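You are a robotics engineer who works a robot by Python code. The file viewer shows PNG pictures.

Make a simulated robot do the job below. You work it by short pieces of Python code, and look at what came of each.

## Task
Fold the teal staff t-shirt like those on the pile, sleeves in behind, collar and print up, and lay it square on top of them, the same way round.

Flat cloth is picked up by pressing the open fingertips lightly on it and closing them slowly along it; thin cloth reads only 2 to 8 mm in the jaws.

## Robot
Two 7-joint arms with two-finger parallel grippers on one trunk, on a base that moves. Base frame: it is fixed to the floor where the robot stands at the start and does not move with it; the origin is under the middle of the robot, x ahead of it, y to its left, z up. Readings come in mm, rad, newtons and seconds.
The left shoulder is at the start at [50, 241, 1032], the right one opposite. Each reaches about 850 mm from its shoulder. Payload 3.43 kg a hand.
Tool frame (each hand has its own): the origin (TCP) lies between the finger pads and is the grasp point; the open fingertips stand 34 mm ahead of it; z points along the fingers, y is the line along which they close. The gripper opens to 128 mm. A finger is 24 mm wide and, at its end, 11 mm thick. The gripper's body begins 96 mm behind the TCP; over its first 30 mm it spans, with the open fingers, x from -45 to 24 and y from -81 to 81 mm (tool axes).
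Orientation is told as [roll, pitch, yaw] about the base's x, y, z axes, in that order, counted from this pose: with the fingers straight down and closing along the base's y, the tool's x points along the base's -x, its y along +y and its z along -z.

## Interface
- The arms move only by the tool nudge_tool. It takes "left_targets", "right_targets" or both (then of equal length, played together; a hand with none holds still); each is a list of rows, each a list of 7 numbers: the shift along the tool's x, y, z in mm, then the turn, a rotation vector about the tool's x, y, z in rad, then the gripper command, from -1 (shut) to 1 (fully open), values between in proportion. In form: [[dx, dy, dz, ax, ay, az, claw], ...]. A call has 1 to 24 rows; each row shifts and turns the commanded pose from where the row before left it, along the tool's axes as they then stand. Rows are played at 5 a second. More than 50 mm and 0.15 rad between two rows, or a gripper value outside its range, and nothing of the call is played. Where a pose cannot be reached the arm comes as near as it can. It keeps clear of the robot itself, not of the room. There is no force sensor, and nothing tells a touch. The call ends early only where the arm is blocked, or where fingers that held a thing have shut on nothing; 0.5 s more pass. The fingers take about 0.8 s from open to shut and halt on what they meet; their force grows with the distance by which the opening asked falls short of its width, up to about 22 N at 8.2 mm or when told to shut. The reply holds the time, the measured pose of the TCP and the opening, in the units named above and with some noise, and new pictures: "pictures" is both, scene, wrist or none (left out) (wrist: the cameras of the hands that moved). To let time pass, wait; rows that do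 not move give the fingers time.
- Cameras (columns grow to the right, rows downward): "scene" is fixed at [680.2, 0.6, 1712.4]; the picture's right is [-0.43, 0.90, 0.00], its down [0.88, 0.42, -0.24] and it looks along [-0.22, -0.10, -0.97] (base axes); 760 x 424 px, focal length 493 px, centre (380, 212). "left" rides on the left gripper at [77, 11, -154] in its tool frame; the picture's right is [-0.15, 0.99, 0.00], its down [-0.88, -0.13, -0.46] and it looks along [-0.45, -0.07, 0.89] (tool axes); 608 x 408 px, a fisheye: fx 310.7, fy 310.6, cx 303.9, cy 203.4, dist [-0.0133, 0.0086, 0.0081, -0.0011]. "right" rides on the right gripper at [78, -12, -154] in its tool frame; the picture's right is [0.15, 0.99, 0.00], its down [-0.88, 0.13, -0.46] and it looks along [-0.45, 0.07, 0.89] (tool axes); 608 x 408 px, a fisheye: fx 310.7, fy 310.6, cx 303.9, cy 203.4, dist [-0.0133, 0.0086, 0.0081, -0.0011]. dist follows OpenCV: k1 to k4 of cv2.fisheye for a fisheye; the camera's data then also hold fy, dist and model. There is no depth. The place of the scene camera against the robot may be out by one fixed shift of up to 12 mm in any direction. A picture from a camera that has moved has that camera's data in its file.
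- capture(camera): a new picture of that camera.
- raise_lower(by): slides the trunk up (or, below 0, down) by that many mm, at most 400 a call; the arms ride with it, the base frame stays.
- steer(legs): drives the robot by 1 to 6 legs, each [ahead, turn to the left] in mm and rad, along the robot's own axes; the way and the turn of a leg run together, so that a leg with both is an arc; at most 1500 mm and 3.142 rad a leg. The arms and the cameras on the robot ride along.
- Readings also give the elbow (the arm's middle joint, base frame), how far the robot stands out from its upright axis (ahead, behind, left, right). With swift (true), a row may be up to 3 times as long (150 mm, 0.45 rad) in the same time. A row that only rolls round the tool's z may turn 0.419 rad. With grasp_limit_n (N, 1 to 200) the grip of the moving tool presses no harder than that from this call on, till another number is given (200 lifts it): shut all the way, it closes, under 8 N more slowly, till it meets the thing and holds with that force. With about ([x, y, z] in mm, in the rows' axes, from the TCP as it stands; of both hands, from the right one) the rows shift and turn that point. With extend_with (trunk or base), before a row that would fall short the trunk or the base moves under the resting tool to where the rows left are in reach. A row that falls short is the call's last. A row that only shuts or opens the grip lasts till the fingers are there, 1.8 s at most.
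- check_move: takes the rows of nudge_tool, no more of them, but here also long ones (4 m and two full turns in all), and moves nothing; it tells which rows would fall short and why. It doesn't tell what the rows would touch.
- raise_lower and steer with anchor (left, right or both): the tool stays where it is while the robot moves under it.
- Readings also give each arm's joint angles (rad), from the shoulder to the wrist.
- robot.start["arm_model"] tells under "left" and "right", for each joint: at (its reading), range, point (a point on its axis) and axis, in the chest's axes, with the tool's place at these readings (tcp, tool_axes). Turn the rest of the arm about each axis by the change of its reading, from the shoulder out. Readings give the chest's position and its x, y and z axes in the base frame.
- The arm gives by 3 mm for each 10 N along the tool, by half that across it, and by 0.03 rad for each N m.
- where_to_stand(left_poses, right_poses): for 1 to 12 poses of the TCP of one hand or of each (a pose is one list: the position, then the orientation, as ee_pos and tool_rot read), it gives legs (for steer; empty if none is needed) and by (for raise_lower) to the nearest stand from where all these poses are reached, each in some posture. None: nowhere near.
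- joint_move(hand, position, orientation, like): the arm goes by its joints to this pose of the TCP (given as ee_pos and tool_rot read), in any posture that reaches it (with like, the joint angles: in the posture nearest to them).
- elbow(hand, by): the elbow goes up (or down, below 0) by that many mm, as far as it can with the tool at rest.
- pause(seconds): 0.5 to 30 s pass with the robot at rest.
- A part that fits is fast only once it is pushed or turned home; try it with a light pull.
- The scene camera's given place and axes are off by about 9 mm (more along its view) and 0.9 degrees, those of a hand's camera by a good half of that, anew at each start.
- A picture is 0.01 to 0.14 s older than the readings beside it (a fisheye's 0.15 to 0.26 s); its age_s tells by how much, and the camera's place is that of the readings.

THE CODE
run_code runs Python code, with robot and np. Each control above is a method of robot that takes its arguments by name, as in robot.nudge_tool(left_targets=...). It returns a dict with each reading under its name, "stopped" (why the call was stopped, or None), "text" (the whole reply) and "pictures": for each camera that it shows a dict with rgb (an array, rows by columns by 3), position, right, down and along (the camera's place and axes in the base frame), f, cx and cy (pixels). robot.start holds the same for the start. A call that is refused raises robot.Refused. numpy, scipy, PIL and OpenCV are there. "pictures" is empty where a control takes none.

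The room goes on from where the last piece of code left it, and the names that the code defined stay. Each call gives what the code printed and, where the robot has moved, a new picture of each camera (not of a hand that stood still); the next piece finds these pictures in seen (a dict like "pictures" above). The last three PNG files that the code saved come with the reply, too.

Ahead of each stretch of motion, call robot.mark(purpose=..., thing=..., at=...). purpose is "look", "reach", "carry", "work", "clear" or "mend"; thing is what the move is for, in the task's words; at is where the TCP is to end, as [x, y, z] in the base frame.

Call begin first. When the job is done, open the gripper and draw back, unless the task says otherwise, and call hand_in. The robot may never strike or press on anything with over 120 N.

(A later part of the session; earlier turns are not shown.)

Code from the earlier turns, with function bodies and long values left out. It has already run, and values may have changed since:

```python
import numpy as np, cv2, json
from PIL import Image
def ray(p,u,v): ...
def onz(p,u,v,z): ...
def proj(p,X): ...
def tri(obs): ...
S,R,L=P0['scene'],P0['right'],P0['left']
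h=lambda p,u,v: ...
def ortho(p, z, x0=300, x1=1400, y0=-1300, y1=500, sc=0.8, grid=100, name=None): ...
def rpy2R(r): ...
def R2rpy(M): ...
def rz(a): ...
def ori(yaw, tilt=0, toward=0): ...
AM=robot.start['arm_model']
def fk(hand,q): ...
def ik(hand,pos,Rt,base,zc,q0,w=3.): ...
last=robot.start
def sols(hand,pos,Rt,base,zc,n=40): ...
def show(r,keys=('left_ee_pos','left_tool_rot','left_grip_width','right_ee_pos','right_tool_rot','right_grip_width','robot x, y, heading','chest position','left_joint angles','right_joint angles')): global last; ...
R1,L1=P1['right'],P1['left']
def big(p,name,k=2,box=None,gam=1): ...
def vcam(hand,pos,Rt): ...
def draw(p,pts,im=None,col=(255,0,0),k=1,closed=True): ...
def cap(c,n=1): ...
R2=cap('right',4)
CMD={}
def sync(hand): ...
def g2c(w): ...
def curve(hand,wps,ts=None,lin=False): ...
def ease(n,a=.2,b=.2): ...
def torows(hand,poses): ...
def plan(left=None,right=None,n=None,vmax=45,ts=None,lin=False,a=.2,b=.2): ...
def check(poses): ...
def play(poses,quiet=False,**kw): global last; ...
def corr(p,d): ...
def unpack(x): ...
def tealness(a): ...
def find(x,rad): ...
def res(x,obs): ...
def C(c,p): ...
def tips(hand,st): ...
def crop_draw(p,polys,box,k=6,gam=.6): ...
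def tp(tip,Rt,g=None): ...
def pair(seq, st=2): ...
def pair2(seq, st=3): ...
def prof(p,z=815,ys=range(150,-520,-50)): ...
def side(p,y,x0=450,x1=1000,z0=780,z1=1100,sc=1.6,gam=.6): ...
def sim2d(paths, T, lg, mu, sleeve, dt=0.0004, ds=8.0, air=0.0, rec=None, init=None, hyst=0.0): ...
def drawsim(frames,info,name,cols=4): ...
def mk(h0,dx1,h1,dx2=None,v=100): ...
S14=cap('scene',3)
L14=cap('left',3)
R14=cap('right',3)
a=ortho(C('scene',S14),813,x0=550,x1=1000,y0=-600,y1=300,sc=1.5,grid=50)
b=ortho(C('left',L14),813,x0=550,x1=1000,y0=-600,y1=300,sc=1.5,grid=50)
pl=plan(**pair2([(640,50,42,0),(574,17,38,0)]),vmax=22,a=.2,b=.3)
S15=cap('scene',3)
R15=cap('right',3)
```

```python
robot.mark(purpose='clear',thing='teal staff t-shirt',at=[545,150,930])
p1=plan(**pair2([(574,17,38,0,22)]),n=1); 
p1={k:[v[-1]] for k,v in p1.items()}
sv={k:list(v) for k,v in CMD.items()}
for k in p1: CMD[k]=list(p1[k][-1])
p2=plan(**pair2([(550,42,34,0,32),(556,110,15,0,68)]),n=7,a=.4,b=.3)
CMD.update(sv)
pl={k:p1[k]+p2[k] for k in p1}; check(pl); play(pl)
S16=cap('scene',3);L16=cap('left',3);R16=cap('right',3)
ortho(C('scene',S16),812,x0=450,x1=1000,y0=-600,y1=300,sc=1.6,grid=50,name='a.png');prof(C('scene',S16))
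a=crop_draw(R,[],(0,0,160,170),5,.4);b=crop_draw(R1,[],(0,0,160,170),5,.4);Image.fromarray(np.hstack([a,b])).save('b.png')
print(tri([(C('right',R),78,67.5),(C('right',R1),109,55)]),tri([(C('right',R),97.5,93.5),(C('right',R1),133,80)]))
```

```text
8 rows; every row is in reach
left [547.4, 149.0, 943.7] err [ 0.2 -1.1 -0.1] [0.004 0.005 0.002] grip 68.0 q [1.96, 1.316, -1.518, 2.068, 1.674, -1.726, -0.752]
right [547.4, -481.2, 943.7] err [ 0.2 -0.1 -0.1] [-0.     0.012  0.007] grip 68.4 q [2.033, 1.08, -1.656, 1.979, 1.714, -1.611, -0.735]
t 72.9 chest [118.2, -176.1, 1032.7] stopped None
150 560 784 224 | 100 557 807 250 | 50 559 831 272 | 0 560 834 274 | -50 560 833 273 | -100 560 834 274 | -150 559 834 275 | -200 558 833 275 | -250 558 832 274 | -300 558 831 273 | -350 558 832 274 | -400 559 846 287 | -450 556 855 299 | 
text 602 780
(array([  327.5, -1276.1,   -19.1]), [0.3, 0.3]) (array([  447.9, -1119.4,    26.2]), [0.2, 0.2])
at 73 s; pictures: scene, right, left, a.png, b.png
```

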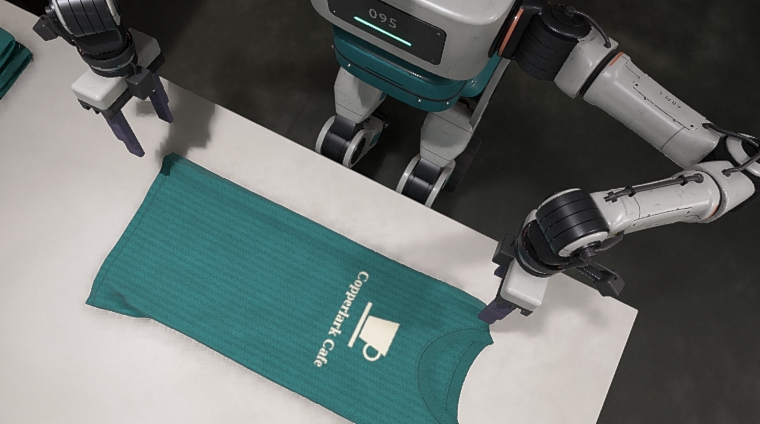

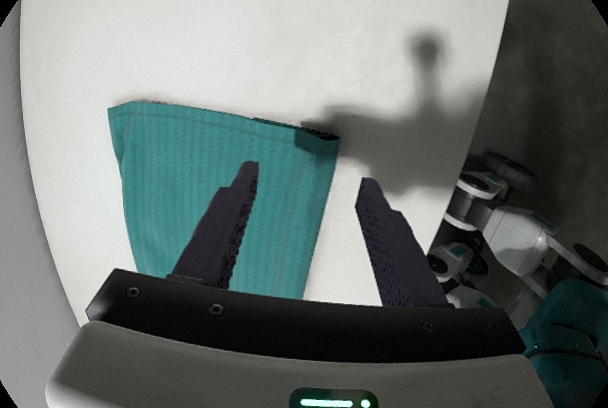

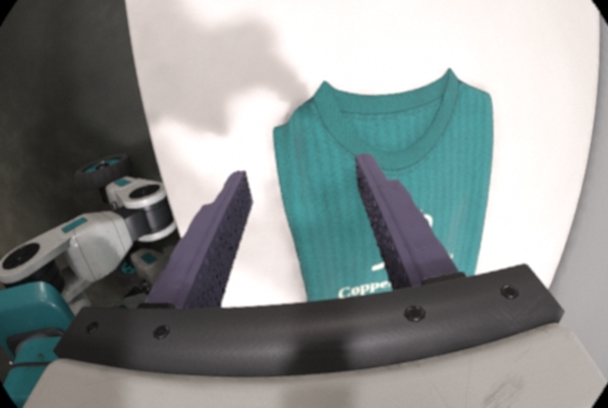

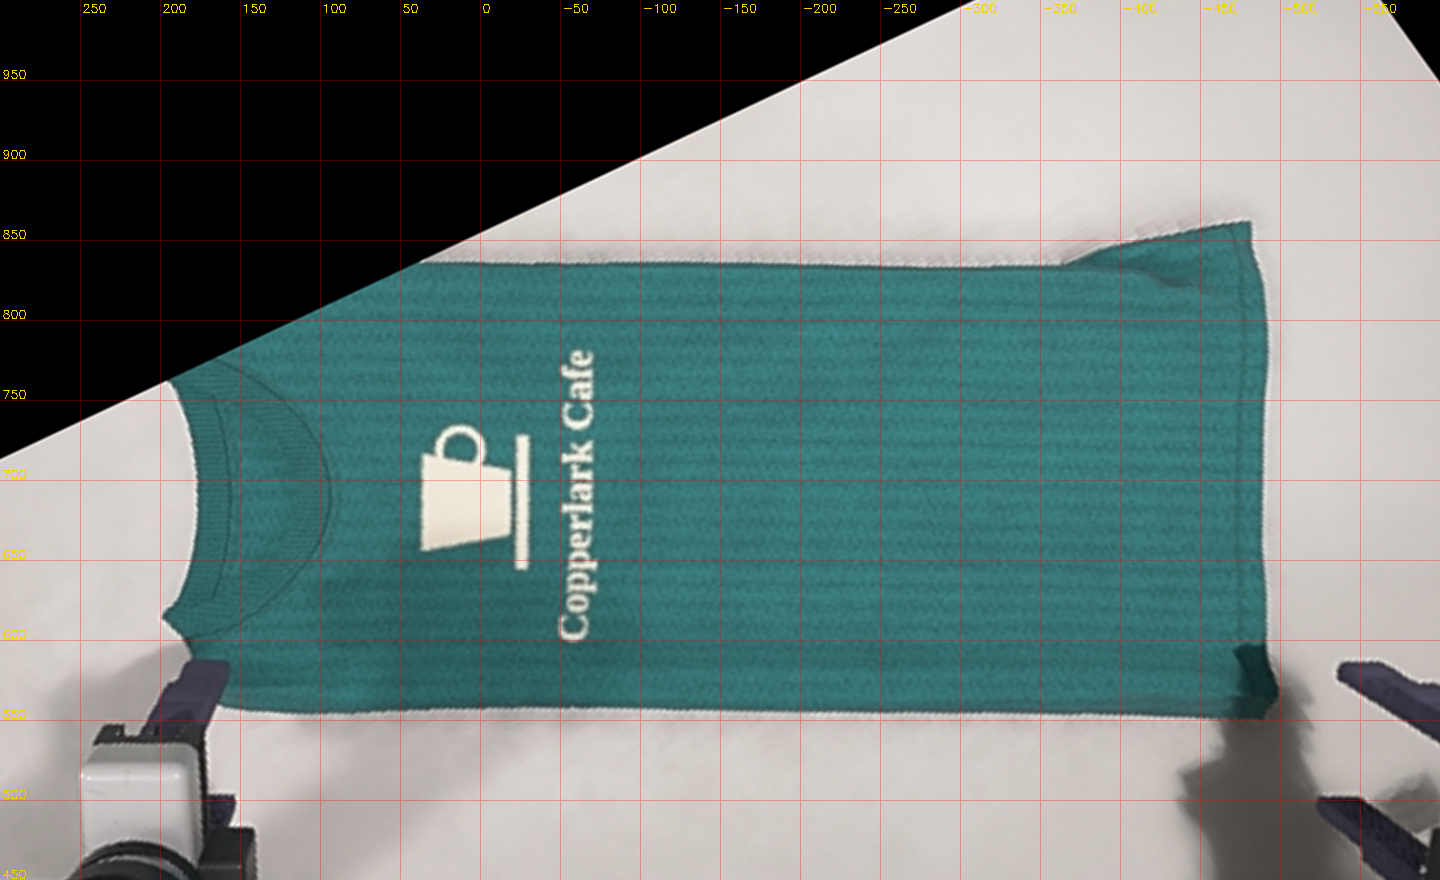

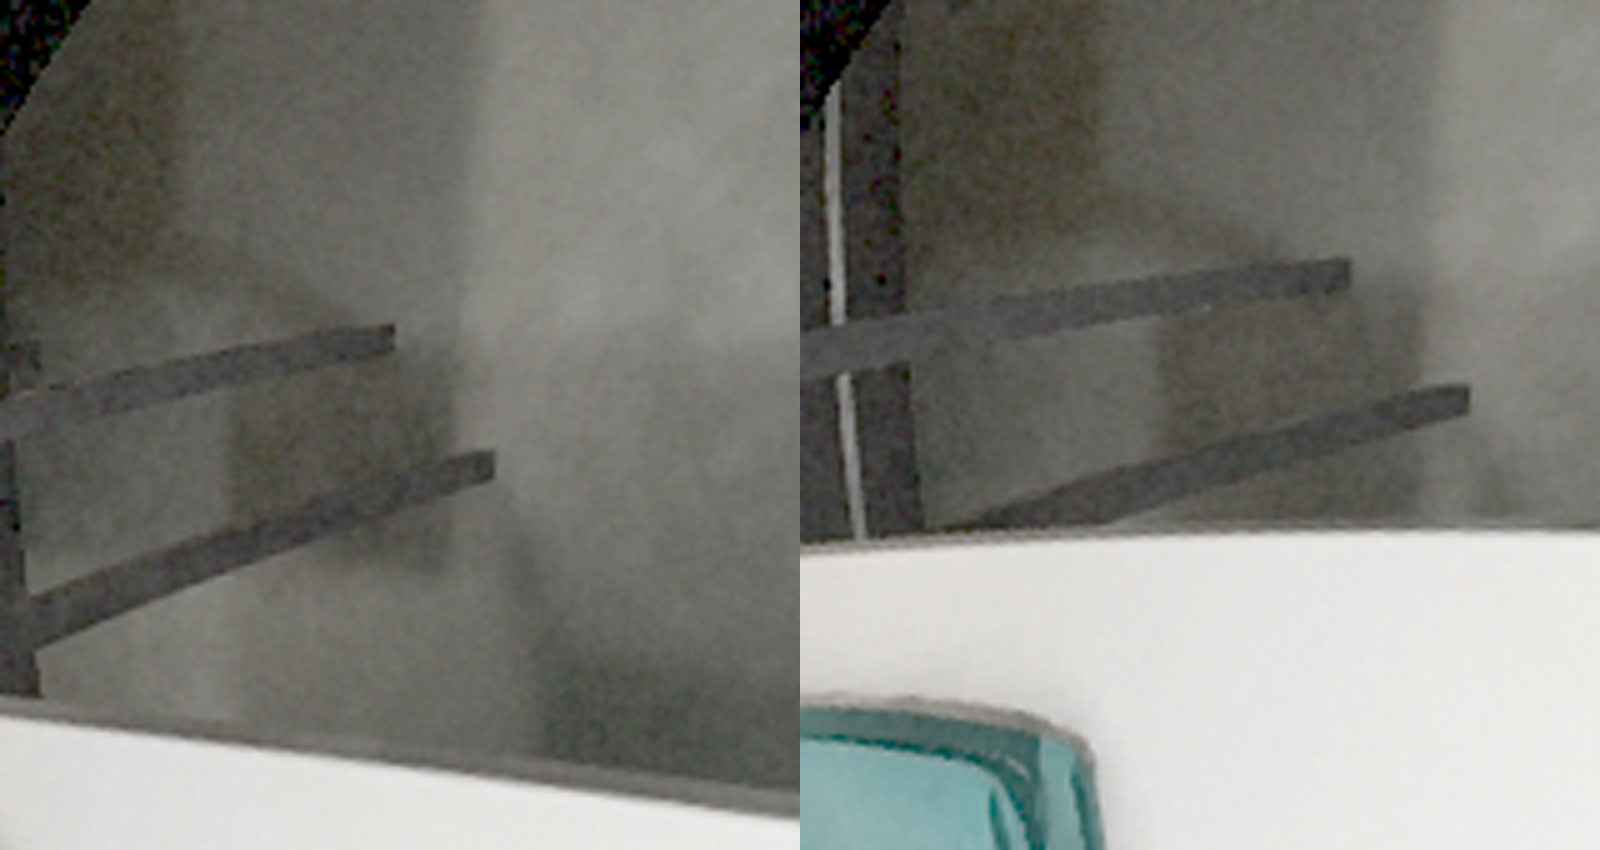

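```python
NL=np.array([600.,-157]);FR=np.array([793.,-158])
for hd in(.35,.45,.55):
  print('heading',hd)
  for zc,z in((1032,840),(1032,950),(1230,1200)):
    out=[]
    for hand,g,yw in(('left',NL,0),('right',FR,180)):
        q0=np.array(last[hand+'_joint angles']); q0[6]=.5 if hand=='left' else -2
        q,e,pts=ik(hand,(*g,z),ori(yw),(118,-176,hd),zc,q0)
        el=rz(hd)@pts[3]+[118,-176,zc]; out.append((el,np.r_[g,z+236]))
        print(' ',hand,z,round(e,1),q.round(2),el.round(0))
    a,b=out[1]; w=out[0][1]; t=np.clip((w-a)@(b-a)/((b-a)@(b-a)),0,1); print('  gap',np.linalg.norm(a+t*(b-a)-w).round())
```

```text
heading 0.35
  left 840 0.2 [ 1.69 -0.31 -1.59  0.91  1.69 -1.6   0.87] [ 391.   59. 1066.]
  right 840 0.4 [ 1.69  0.26 -1.7   0.63  1.72 -1.6  -2.43] [ 553. -340. 1064.]
  gap 118.0
  left 950 0.3 [ 1.9  -0.37 -1.5   0.72  1.81 -1.76  0.78] [ 377.   36. 1123.]
  right 950 1.2 [ 1.84  0.11 -1.67  0.31  1.72 -1.8  -2.59] [ 534. -296. 1113.]
  gap 100.0
  left 1200 6.6 [ 2.03 -0.38 -1.56  0.64  1.96 -1.79  0.73] [ 364.   28. 1356.]
  right 1200 9.7 [ 1.92  0.03 -1.67  0.16  1.71 -1.86 -2.66] [ 519. -276. 1334.]
  gap 96.0
heading 0.45
  left 840 13.1 [ 1.68 -0.38 -1.57  0.89  1.67 -1.55  0.82] [ 367.   63. 1063.]
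  right 840 0.2 [ 1.71  0.5  -1.72  0.89  1.72 -1.58 -2.31] [ 576. -367. 1069.]
  gap 135.0
  left 950 19.9 [ 1.95 -0.38 -1.57  0.81  1.92 -1.63  0.77] [ 351.   56. 1135.]
  right 950 0.3 [ 1.88  0.4  -1.69  0.7   1.75 -1.79 -2.39] [ 565. -342. 1118.]
  gap 127.0
  left 1200 26.4 [ 2.06 -0.38 -1.57  0.75  2.01 -1.67  0.73] [ 339.   50. 1362.]
  right 1200 0.6 [ 1.95  0.29 -1.68  0.47  1.74 -1.89 -2.5 ] [ 553. -312. 1339.]
  gap 117.0
heading 0.55
  left 840 35.4 [ 1.69 -0.38 -1.57  0.99  1.67 -1.46  0.82] [ 342.   87. 1064.]
  right 840 0.1 [ 1.74  0.7  -1.75  1.07  1.72 -1.58 -2.23] [ 594. -383. 1071.]
  gap 145.0
  left 950 40.9 [ 1.97 -0.38 -1.57  0.91  1.94 -1.52  0.77] [ 325.   77. 1140.]
  right 950 0.2 [ 1.91  0.62 -1.71  0.92  1.75 -1.79 -2.29] [ 585. -364. 1117.]
  gap 140.0
  left 1200 46.3 [ 2.09 -0.38 -1.57  0.85  2.05 -1.56  0.73] [ 312.   69. 1368.]
  right 1200 0.2 [ 1.98  0.54 -1.69  0.76  1.75 -1.89 -2.36] [ 578. -344. 1339.]
  gap 135.0
at 73 s; pictures: none, as the robot has not moved
```

```python
def stand(b,items):
    tot=[];ms=[];gaps=[]
    for zc,poses in items:
        out=[]
        for hand,(p_,Rt,q0) in poses.items():
            q,e,pts=ik(hand,p_,Rt,b,zc,np.array(q0)); rg=np.array(AM[hand]['range'])
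            tot.append(e); ms.append(min(np.minimum(q-rg[:,0],rg[:,1]-q).min(),q[3]-.4))
            W=lambda v:rz(b[2])@v+[b[0],b[1],zc]; out.append((W(pts[3]),W(pts[5]),q))
        A=np.linspace(out[0][0],out[0][1],12);B=np.linspace(out[1][0],out[1][1],12)
        gaps.append(np.linalg.norm(A[:,None]-B[None],axis=2).min())
    return round(max(tot),1),np.round(ms,2),np.round(gaps),out
ql=[1.7,.3,-1.6,1.2,1.7,-1.6,.3];qr=[1.7,.5,-1.7,1,1.7,-1.6,-2]
items=[(1032,dict(left=((*NL,840),ori(0),ql),right=((*FR,840),ori(180),qr))),(1230,dict(left=((*NL,1190),ori(0),ql),right=((*FR,1190),ori(180),qr)))]
for by in(-250,-320,-400,-470):
    for hd in(.45,.6,.75,.9):
        print(by,hd,stand((145,by,hd),items)[:3])
```

```text
-250 0.45 (np.float64(0.4), array([ 0.23,  0.41,  0.15, -0.03]), array([148., 127.]))
-250 0.6 (np.float64(14.1), array([0.02, 0.42, 0.02, 0.13]), array([167., 176.]))
-250 0.75 (np.float64(44.1), array([0.02, 0.41, 0.02, 0.1 ]), array([226., 233.]))
-250 0.9 (np.float64(73.6), array([0.02, 0.38, 0.02, 0.03]), array([280., 284.]))
-320 0.45 (np.float64(21.4), array([ 0.41, -0.22,  0.19, -0.26]), array([118., 122.]))
-320 0.6 (np.float64(0.5), array([ 0.18,  0.39,  0.07, -0.07]), array([158., 136.]))
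-320 0.75 (np.float64(24.5), array([0.02, 0.42, 0.02, 0.13]), array([191., 199.]))
-320 0.9 (np.float64(54.6), array([0.02, 0.4 , 0.02, 0.09]), array([249., 255.]))
-400 0.45 (np.float64(52.4), array([ 0.42, -0.27,  0.17, -0.27]), array([129., 133.]))
-400 0.6 (np.float64(29.5), array([ 0.33, -0.26,  0.16, -0.26]), array([130., 134.]))
-400 0.75 (np.float64(11.5), array([ 0.06,  0.25,  0.02, -0.25]), array([160., 148.]))
-400 0.9 (np.float64(41.1), array([0.02, 0.41, 0.02, 0.13]), array([218., 221.]))
-470 0.45 (np.float64(82.2), array([ 0.41, -0.27,  0.15, -0.27]), array([139., 141.]))
-470 0.6 (np.float64(59.4), array([ 0.41, -0.27,  0.15, -0.27]), array([140., 143.]))
-470 0.75 (np.float64(36.6), array([ 0.13, -0.26, -0.08, -0.27]), array([139., 152.]))
-470 0.9 (np.float64(37.6), array([ 0.02,  0.06,  0.02, -0.26]), array([186., 182.]))
at 73 s; pictures: none, as the robot has not moved
```

```python
items=[(1032,dict(left=((*NL,840),ori(0),ql),right=((*FR,840),ori(180),qr))),(1230,dict(left=((NL[0]-20,NL[1]-20,1170),ori(0),ql),right=((FR[0]-20,FR[1]-20,1170),ori(180),qr)))]
for bx,by in((160,-171),(180,-168),(200,-165),(170,-230),(180,-270)):
    for hd in(.2,.3,.4,.5):
        print(bx,by,hd,stand((bx,by,hd),items)[:3])
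print(robot.where_to_stand(left_poses=[[*NL,840,0,0,0]],right_poses=[[*FR,840,0,0,3.14]]))
big(R16,'a.png',4,(420,120,608,408),.5);big(L16,'b.png',4,(0,130,200,408),.6)
```

```text
160 -171 0.2 (np.float64(0.1), array([0.39, 0.28, 0.28, 0.19]), array([125., 130.]))
160 -171 0.3 (np.float64(0.1), array([0.25, 0.42, 0.19, 0.19]), array([142., 146.]))
160 -171 0.4 (np.float64(0.1), array([0.11, 0.42, 0.05, 0.18]), array([153., 156.]))
160 -171 0.5 (np.float64(15.3), array([0.02, 0.42, 0.02, 0.16]), array([172., 186.]))
180 -168 0.2 (np.float64(0.1), array([0.41, 0.42, 0.3 , 0.19]), array([140., 144.]))
180 -168 0.3 (np.float64(0.1), array([0.28, 0.42, 0.21, 0.19]), array([153., 155.]))
180 -168 0.4 (np.float64(0.1), array([0.14, 0.42, 0.09, 0.18]), array([161., 164.]))
180 -168 0.5 (np.float64(8.4), array([0.02, 0.42, 0.02, 0.15]), array([170., 182.]))
200 -165 0.2 (np.float64(0.1), array([0.42, 0.42, 0.32, 0.2 ]), array([152., 154.]))
200 -165 0.3 (np.float64(0.1), array([0.29, 0.43, 0.24, 0.19]), array([161., 163.]))
200 -165 0.4 (np.float64(0.1), array([0.17, 0.43, 0.12, 0.18]), array([169., 170.]))
200 -165 0.5 (np.float64(2.1), array([0.05, 0.42, 0.02, 0.15]), array([173., 178.]))
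170 -230 0.2 (np.float64(0.4), array([ 0.46, -0.  ,  0.29,  0.05]), array([118., 127.]))
170 -230 0.3 (np.float64(0.1), array([0.44, 0.35, 0.28, 0.19]), array([144., 149.]))
170 -230 0.4 (np.float64(0.0), array([0.31, 0.42, 0.26, 0.19]), array([157., 160.]))
170 -230 0.5 (np.float64(0.0), array([0.17, 0.42, 0.12, 0.18]), array([166., 169.]))
180 -270 0.2 (np.float64(4.9), array([ 0.46, -0.24,  0.29, -0.22]), array([110., 118.]))
180 -270 0.3 (np.float64(0.1), array([0.45, 0.21, 0.28, 0.19]), array([143., 149.]))
180 -270 0.4 (np.float64(0.1), array([0.44, 0.42, 0.28, 0.19]), array([159., 162.]))
180 -270 0.5 (np.float64(0.0), array([0.3 , 0.42, 0.26, 0.19]), array([169., 172.]))
{'stopped': None, 'text': 'legs: [[0.0, 0.785], [212.1, 0.0], [0.0, -0.785]]\nby: 0.0', 'legs': [[0.0, 0.785], [212.1, 0.0], [0.0, -0.785]], 'by': 0.0, 'pictures': {}}
at 73 s; pictures: scene, a.png, b.png
```

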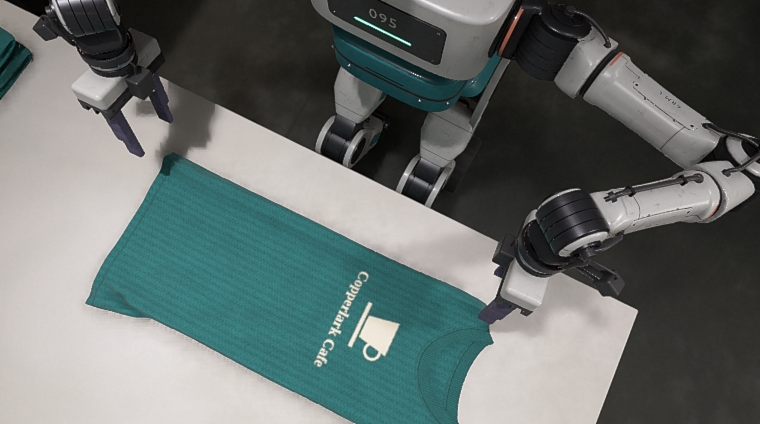

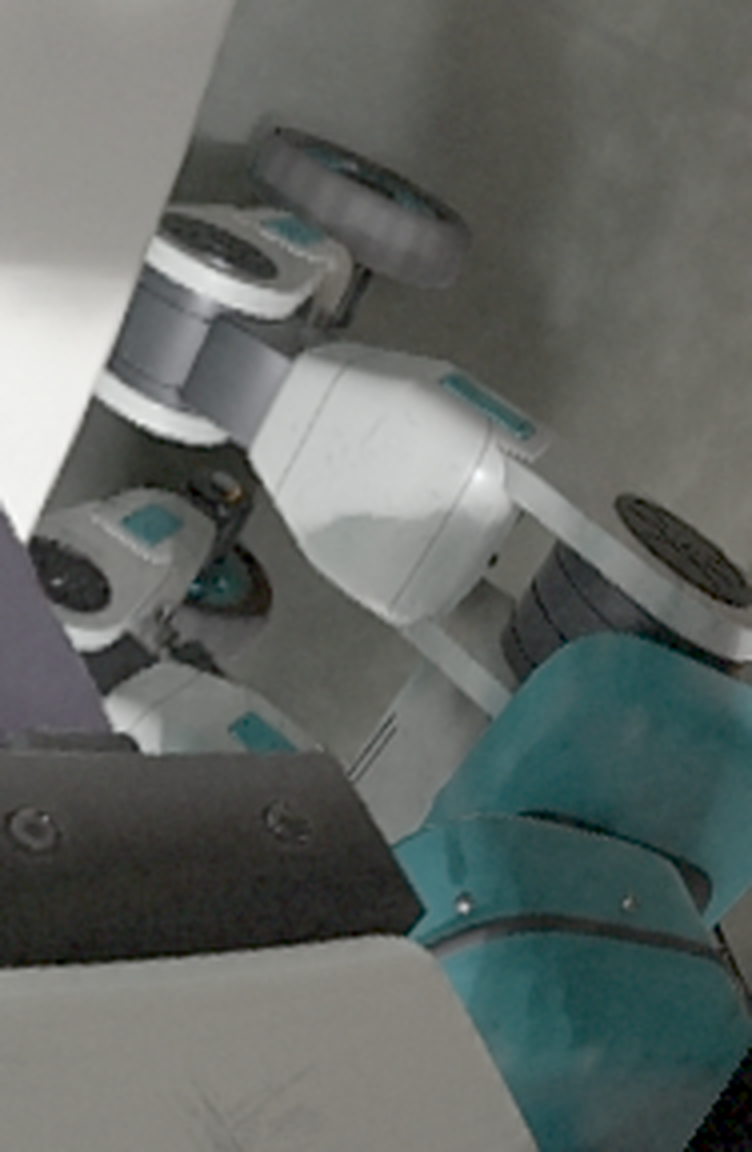

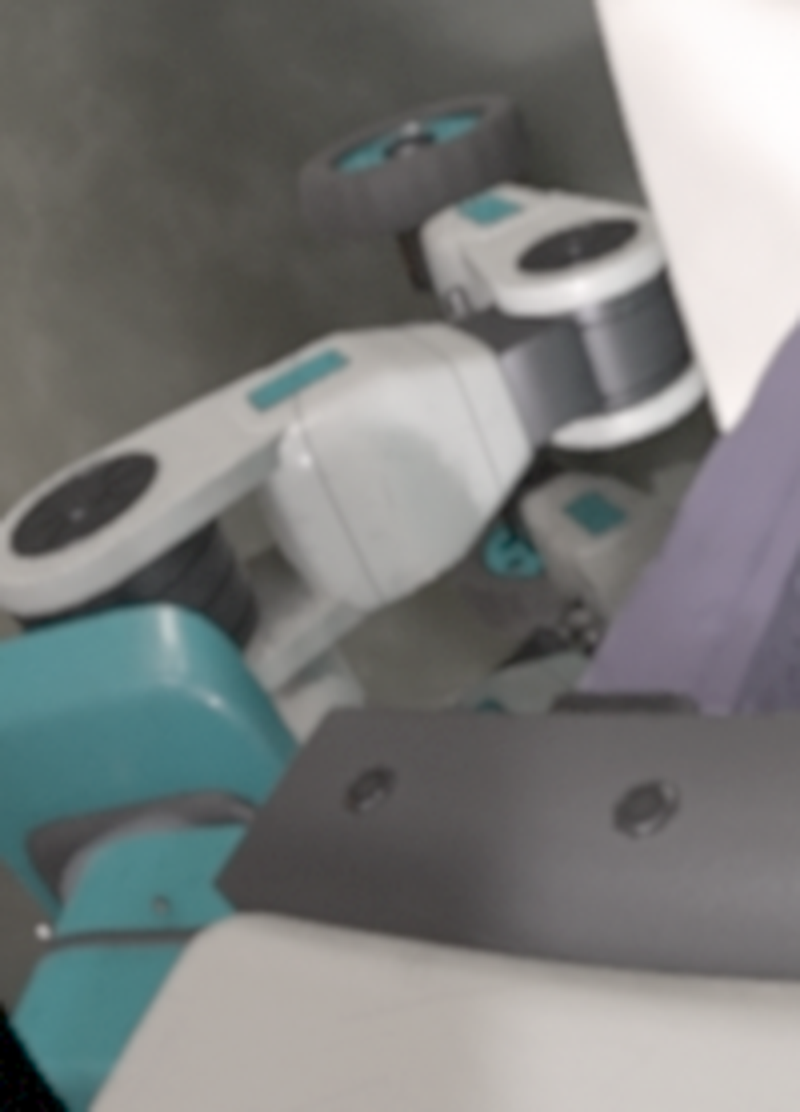

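```python
robot.mark(purpose='reach',thing='teal staff t-shirt (both edges at mid-length)',at=[600,-157,838])
r=robot.steer(legs=[[65,0.33]]);show(r)
sync('left');sync('right')
pl=plan(left=[((590,-60,940),ori(-12),70),((*NL,885),ori(0),70)],right=[((770,-205,945),ori(168),70),((*FR,885),ori(180),70)],vmax=42)
check(pl)
```

```text
t 74.5 stopped: None
  left_ee_pos [485.9, 276.6, 943.7]
  left_tool_rot [0.26, 0.002, -1.244]
  left_grip_width 68.0
  right_ee_pos [686.0, -321.6, 943.5]
  right_tool_rot [-0.253, 0.0, 1.901]
  right_grip_width 68.4
  robot x, y, heading [183.4, -168.0, 0.265]
  chest position [182.6, -169.4, 1032.7]
  left_joint angles [1.958, 1.318, -1.517, 2.068, 1.672, -1.724, -0.756]
  right_joint angles [2.033, 1.082, -1.655, 1.986, 1.71, -1.611, -0.73]
14 rows; every row is in reach
at 74 s; pictures: scene, right, left
```

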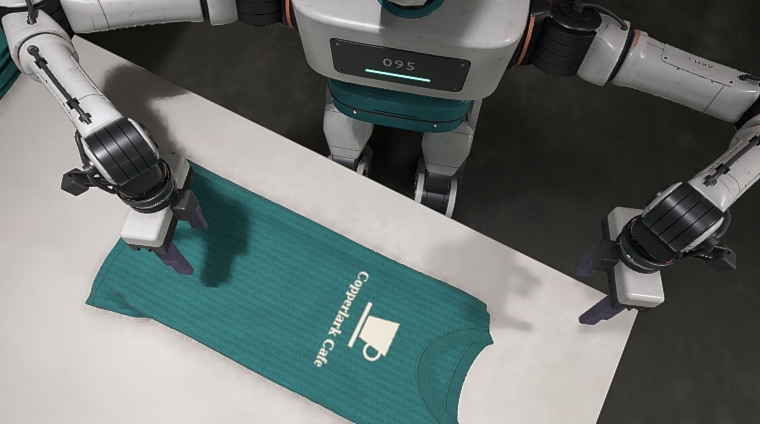

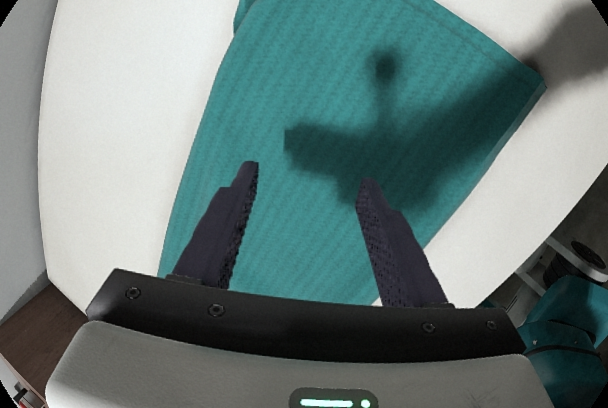

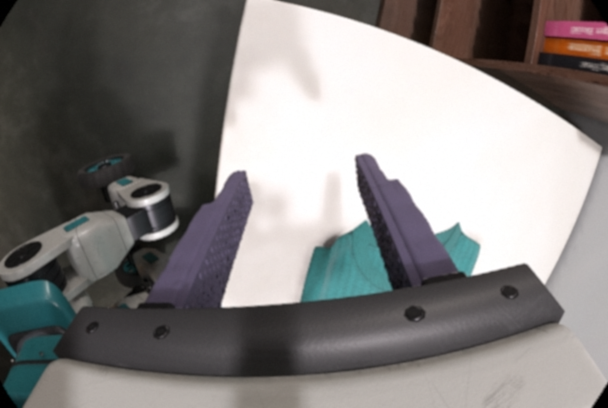

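```python
NL=np.array([599.,-157]);FR=np.array([793.,-157.5])
pl=plan(left=[((590,-70,940),ori(-12),70),((*NL,885),ori(0),70),((*NL,838),)],right=[((770,-200,945),ori(168),70),((*FR,885),ori(180),70),((*FR,838.5),)],vmax=40,b=.45)
check(pl);play(pl)
```

```text
19 rows; every row is in reach
left [599.1, -157.2, 839.0] err [ 0.1 -0.2  1. ] [ 0.005 -0.002  0.   ] grip 69.9 q [1.819, -0.084, -1.719, 1.398, 1.841, -1.454, 1.182]
right [793.2, -157.4, 840.1] err [0.2 0.1 1.6] [-0.002 -0.002  0.002] grip 68.4 q [1.709, 0.33, -1.693, 1.021, 1.721, -1.574, -2.194]
t 78.9 chest [182.5, -169.5, 1032.9] stopped None
at 79 s; pictures: scene, right, left
```

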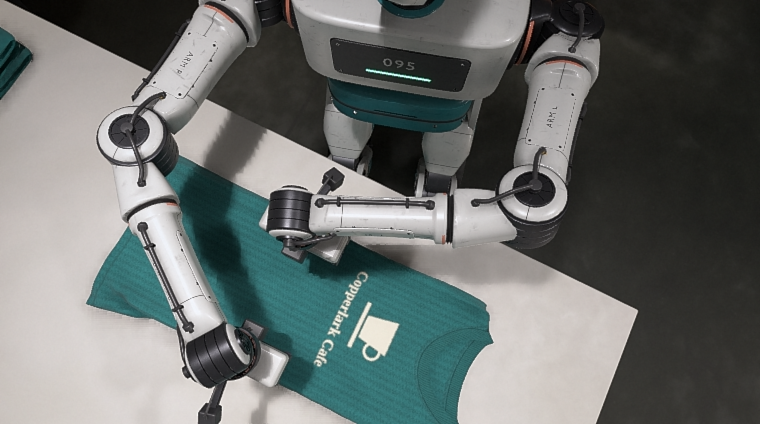

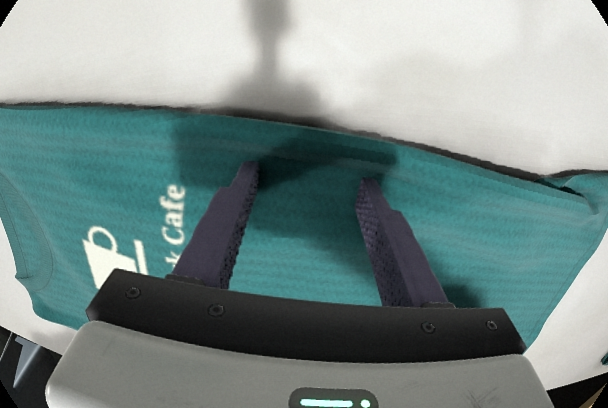

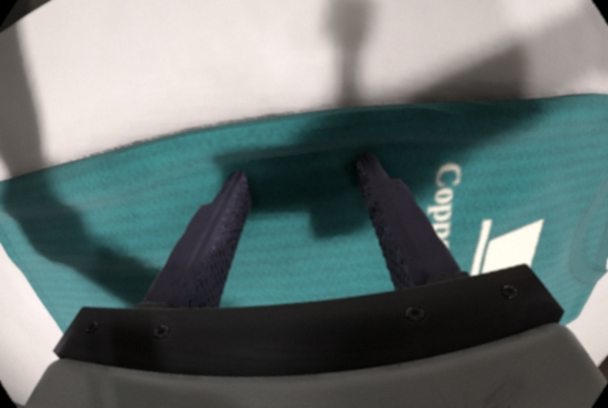

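```python
robot.mark(purpose='work',thing='teal staff t-shirt (pinch the crosswise fold)',at=[599,-157,838])
play(plan(left=[((*NL,838),None,0)],right=[((*FR,838.5),None,0)],n=8,a=0,b=0))
L17=cap('left',2);R17=cap('right',2)
a=crop_draw(L17,[],(160,50,460,300),2);b=crop_draw(R17,[],(160,50,460,300),2)
Image.fromarray(cv2.resize(np.hstack([a,b]),None,fx=1.3,fy=1.3)).save('a.png')
```

```text
left [599.1, -157.1, 839.5] err [ 0.1 -0.1  1.5] [ 0.    -0.005  0.002] grip 13.7 q [1.819, -0.08, -1.717, 1.403, 1.84, -1.452, 1.185]
right [792.6, -156.8, 840.0] err [-0.4  0.7  1.5] [-0.002 -0.002  0.004] grip 8.4 q [1.707, 0.33, -1.689, 1.023, 1.719, -1.576, -2.194]
t 83.5 chest [182.5, -169.4, 1032.9] stopped None
at 84 s; pictures: scene, right, left, a.png
```

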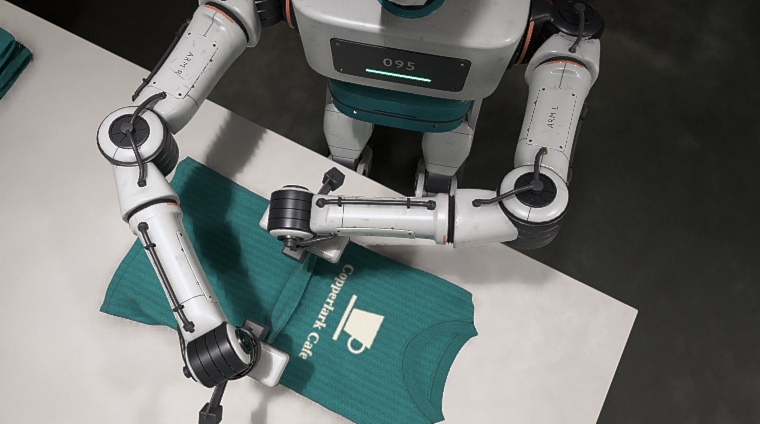

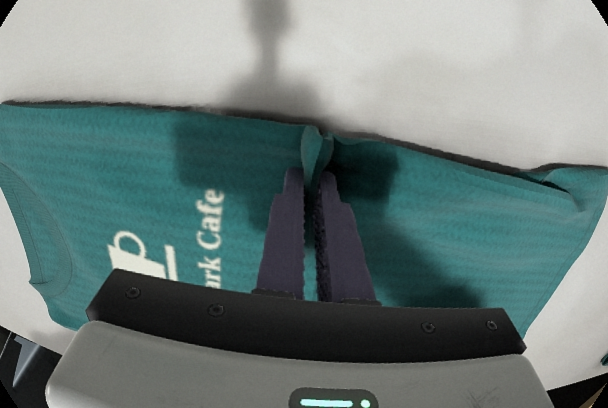

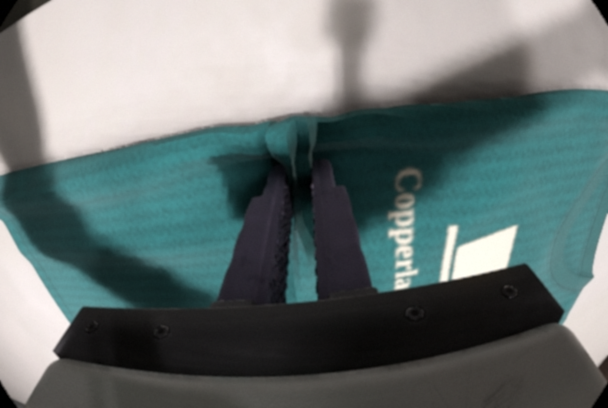

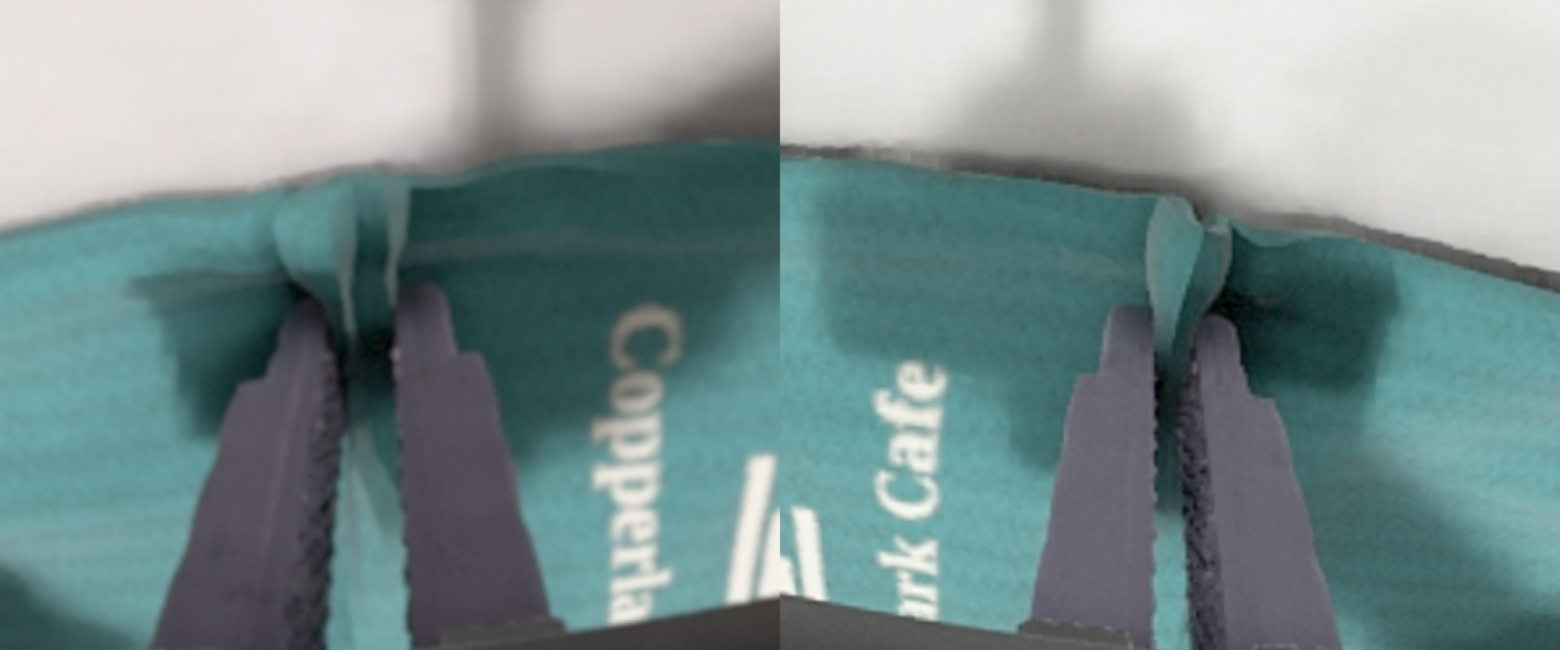

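```python
robot.mark(purpose='work',thing='teal staff t-shirt (fold in half)',at=[599,-157,1030])
z0=last['chest position'][2]
r=robot.raise_lower(by=190);show(r)
for k in CMD: CMD[k][0]=CMD[k][0]+[0,0,r['chest position'][2]-z0]
L18=cap('left',2);R18=cap('right',2);S18=cap('scene',2)
a=crop_draw(L18,[],(100,40,520,310),3);b=crop_draw(R18,[],(100,40,520,310),3)
Image.fromarray(np.vstack([a,b])).save('a.png')
```

```text
t 86.3 stopped: None
  left_ee_pos [599.7, -156.8, 1026.8]
  left_tool_rot [0.0, -0.004, 0.002]
  left_grip_width 13.3
  right_ee_pos [793.1, -157.5, 1027.4]
  right_tool_rot [0.003, 0.0, -3.138]
  right_grip_width 8.4
  robot x, y, heading [183.6, -167.9, 0.265]
  chest position [183.0, -169.5, 1222.5]
  left_joint angles [1.813, -0.08, -1.719, 1.403, 1.836, -1.45, 1.185]
  right_joint angles [1.709, 0.33, -1.698, 1.025, 1.723, -1.571, -2.192]
at 86 s; pictures: scene, right, left, a.png
```

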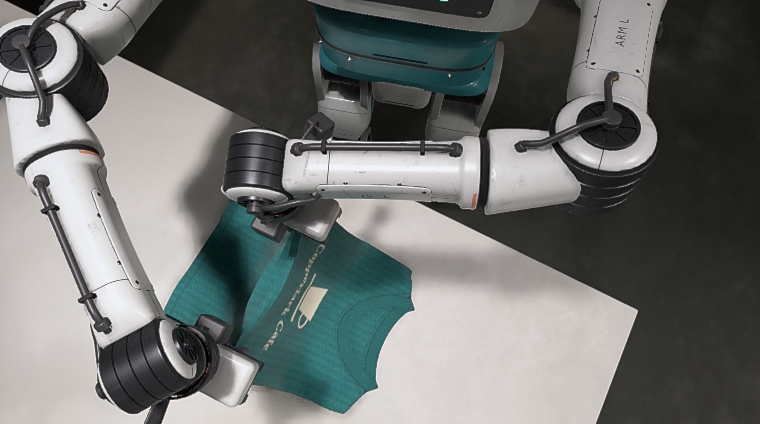

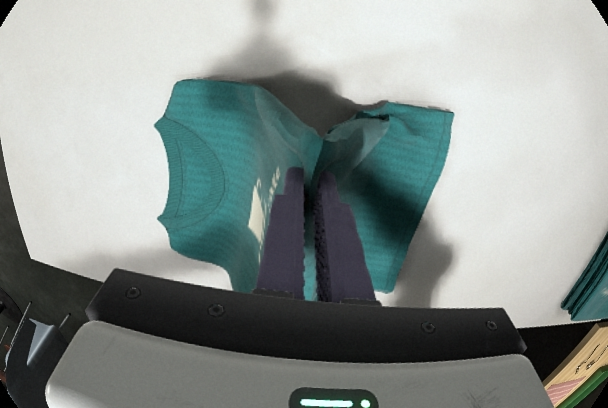

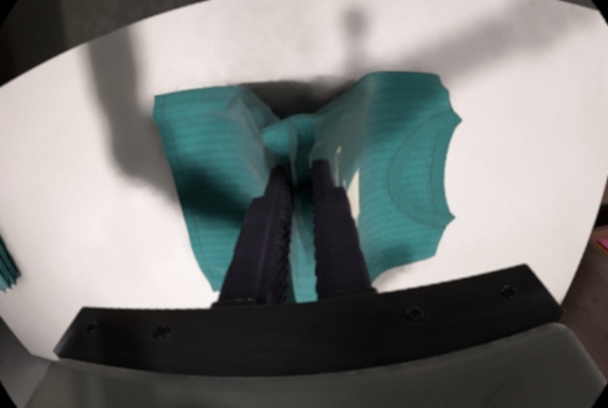

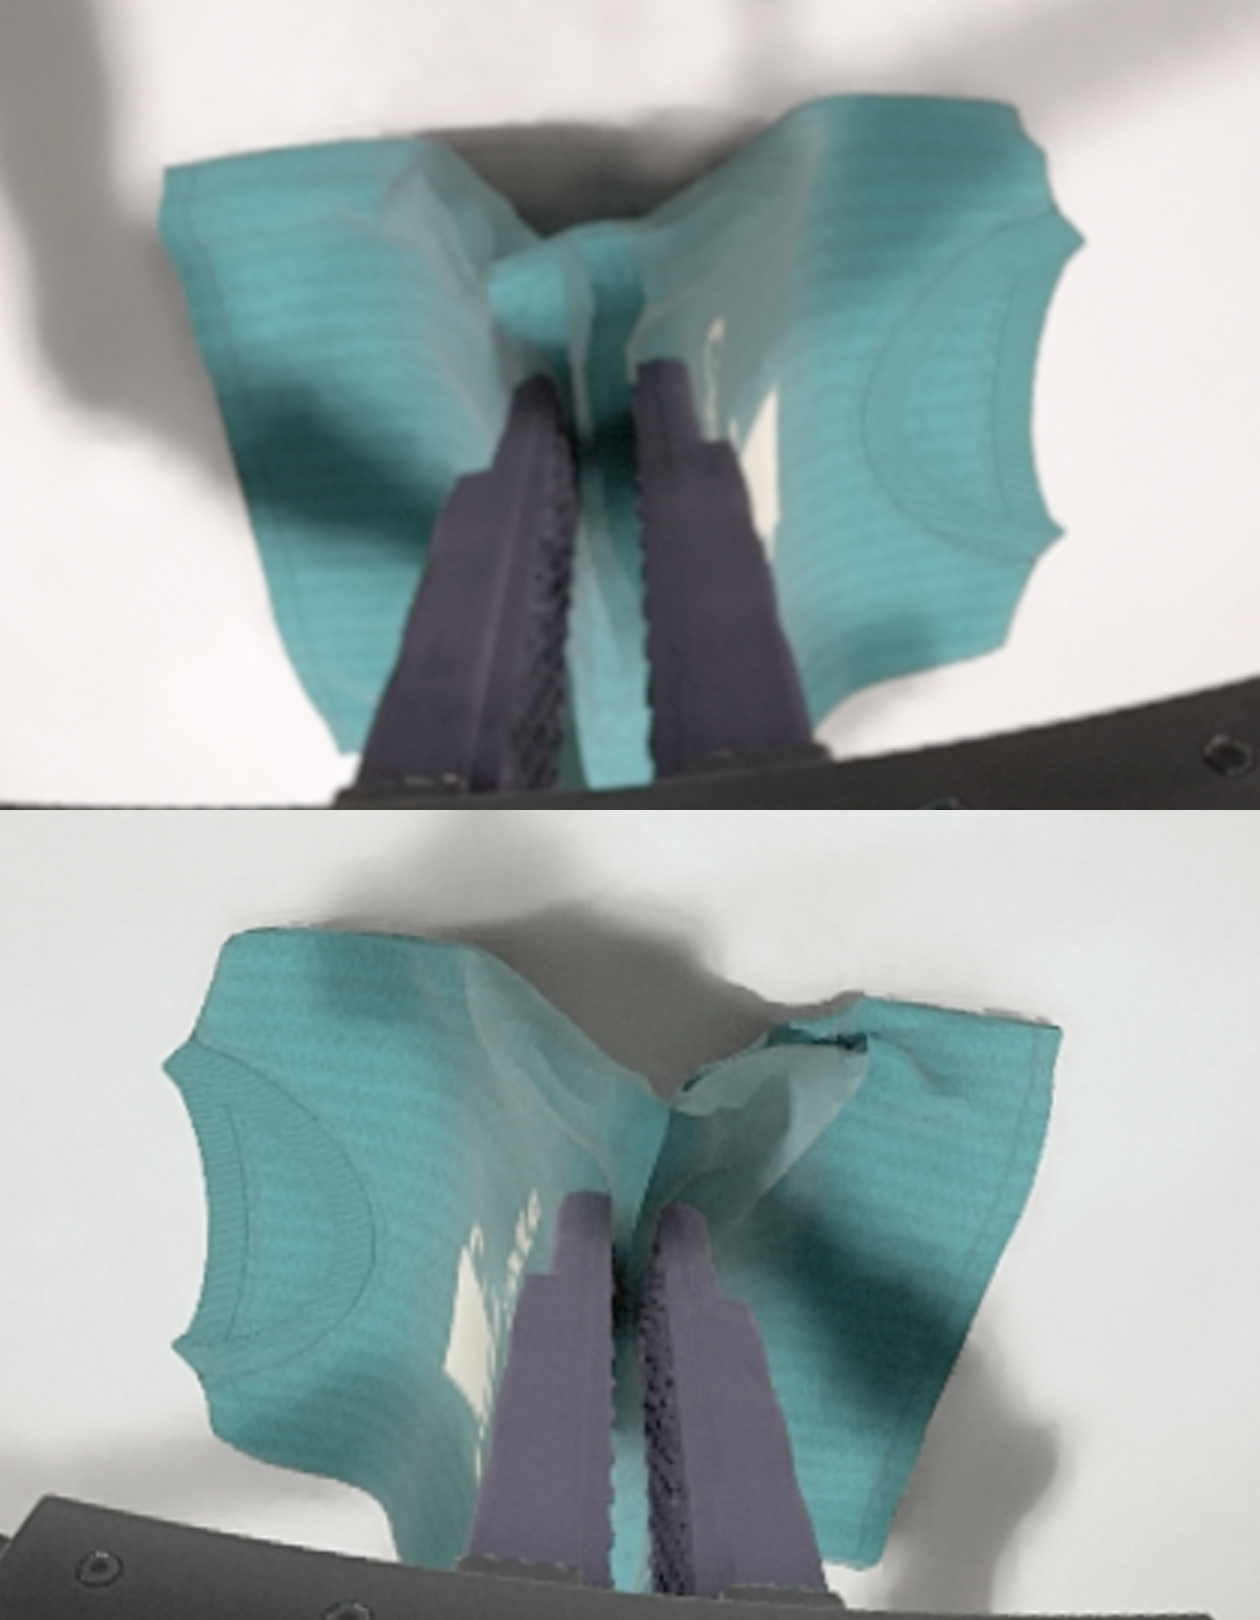

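```python
d=np.array([-12,-15])
pl=plan(left=[((*(NL+d+[-1,0]),1195),)],right=[((*(FR+d+[1,0]),1195),)],vmax=22,a=.25,b=.45);check(pl)
robot.mark(purpose='work',thing='teal staff t-shirt (fold in half)',at=pl['left'][-1][0].round().tolist())
play(pl)
L19=cap('left',3);R19=cap('right',3);S19=cap('scene',3);st19=dict(last)
a=crop_draw(L19,[],(180,70,440,310),3);b=crop_draw(R19,[],(180,70,440,310),3)
Image.fromarray(np.hstack([a,b])).save('a.png');big(S19,'b.png',2,None,.7)
```

```text
11 rows; every row is in reach
left [586.6, -171.9, 1194.7] err [ 0.6  0.1 -0.3] [-0.002 -0.004  0.002] grip 11.8 q [2.065, -0.141, -1.491, 1.185, 2.025, -1.749, 1.124]
right [783.0, -172.4, 1195.0] err [1.  0.1 0. ] [-0.003 -0.     0.004] grip 8.4 q [1.958, 0.269, -1.597, 0.838, 1.801, -1.876, -2.281]
t 89.2 chest [183.1, -169.4, 1222.6] stopped None
at 90 s; pictures: scene, right, left, a.png, b.png
```

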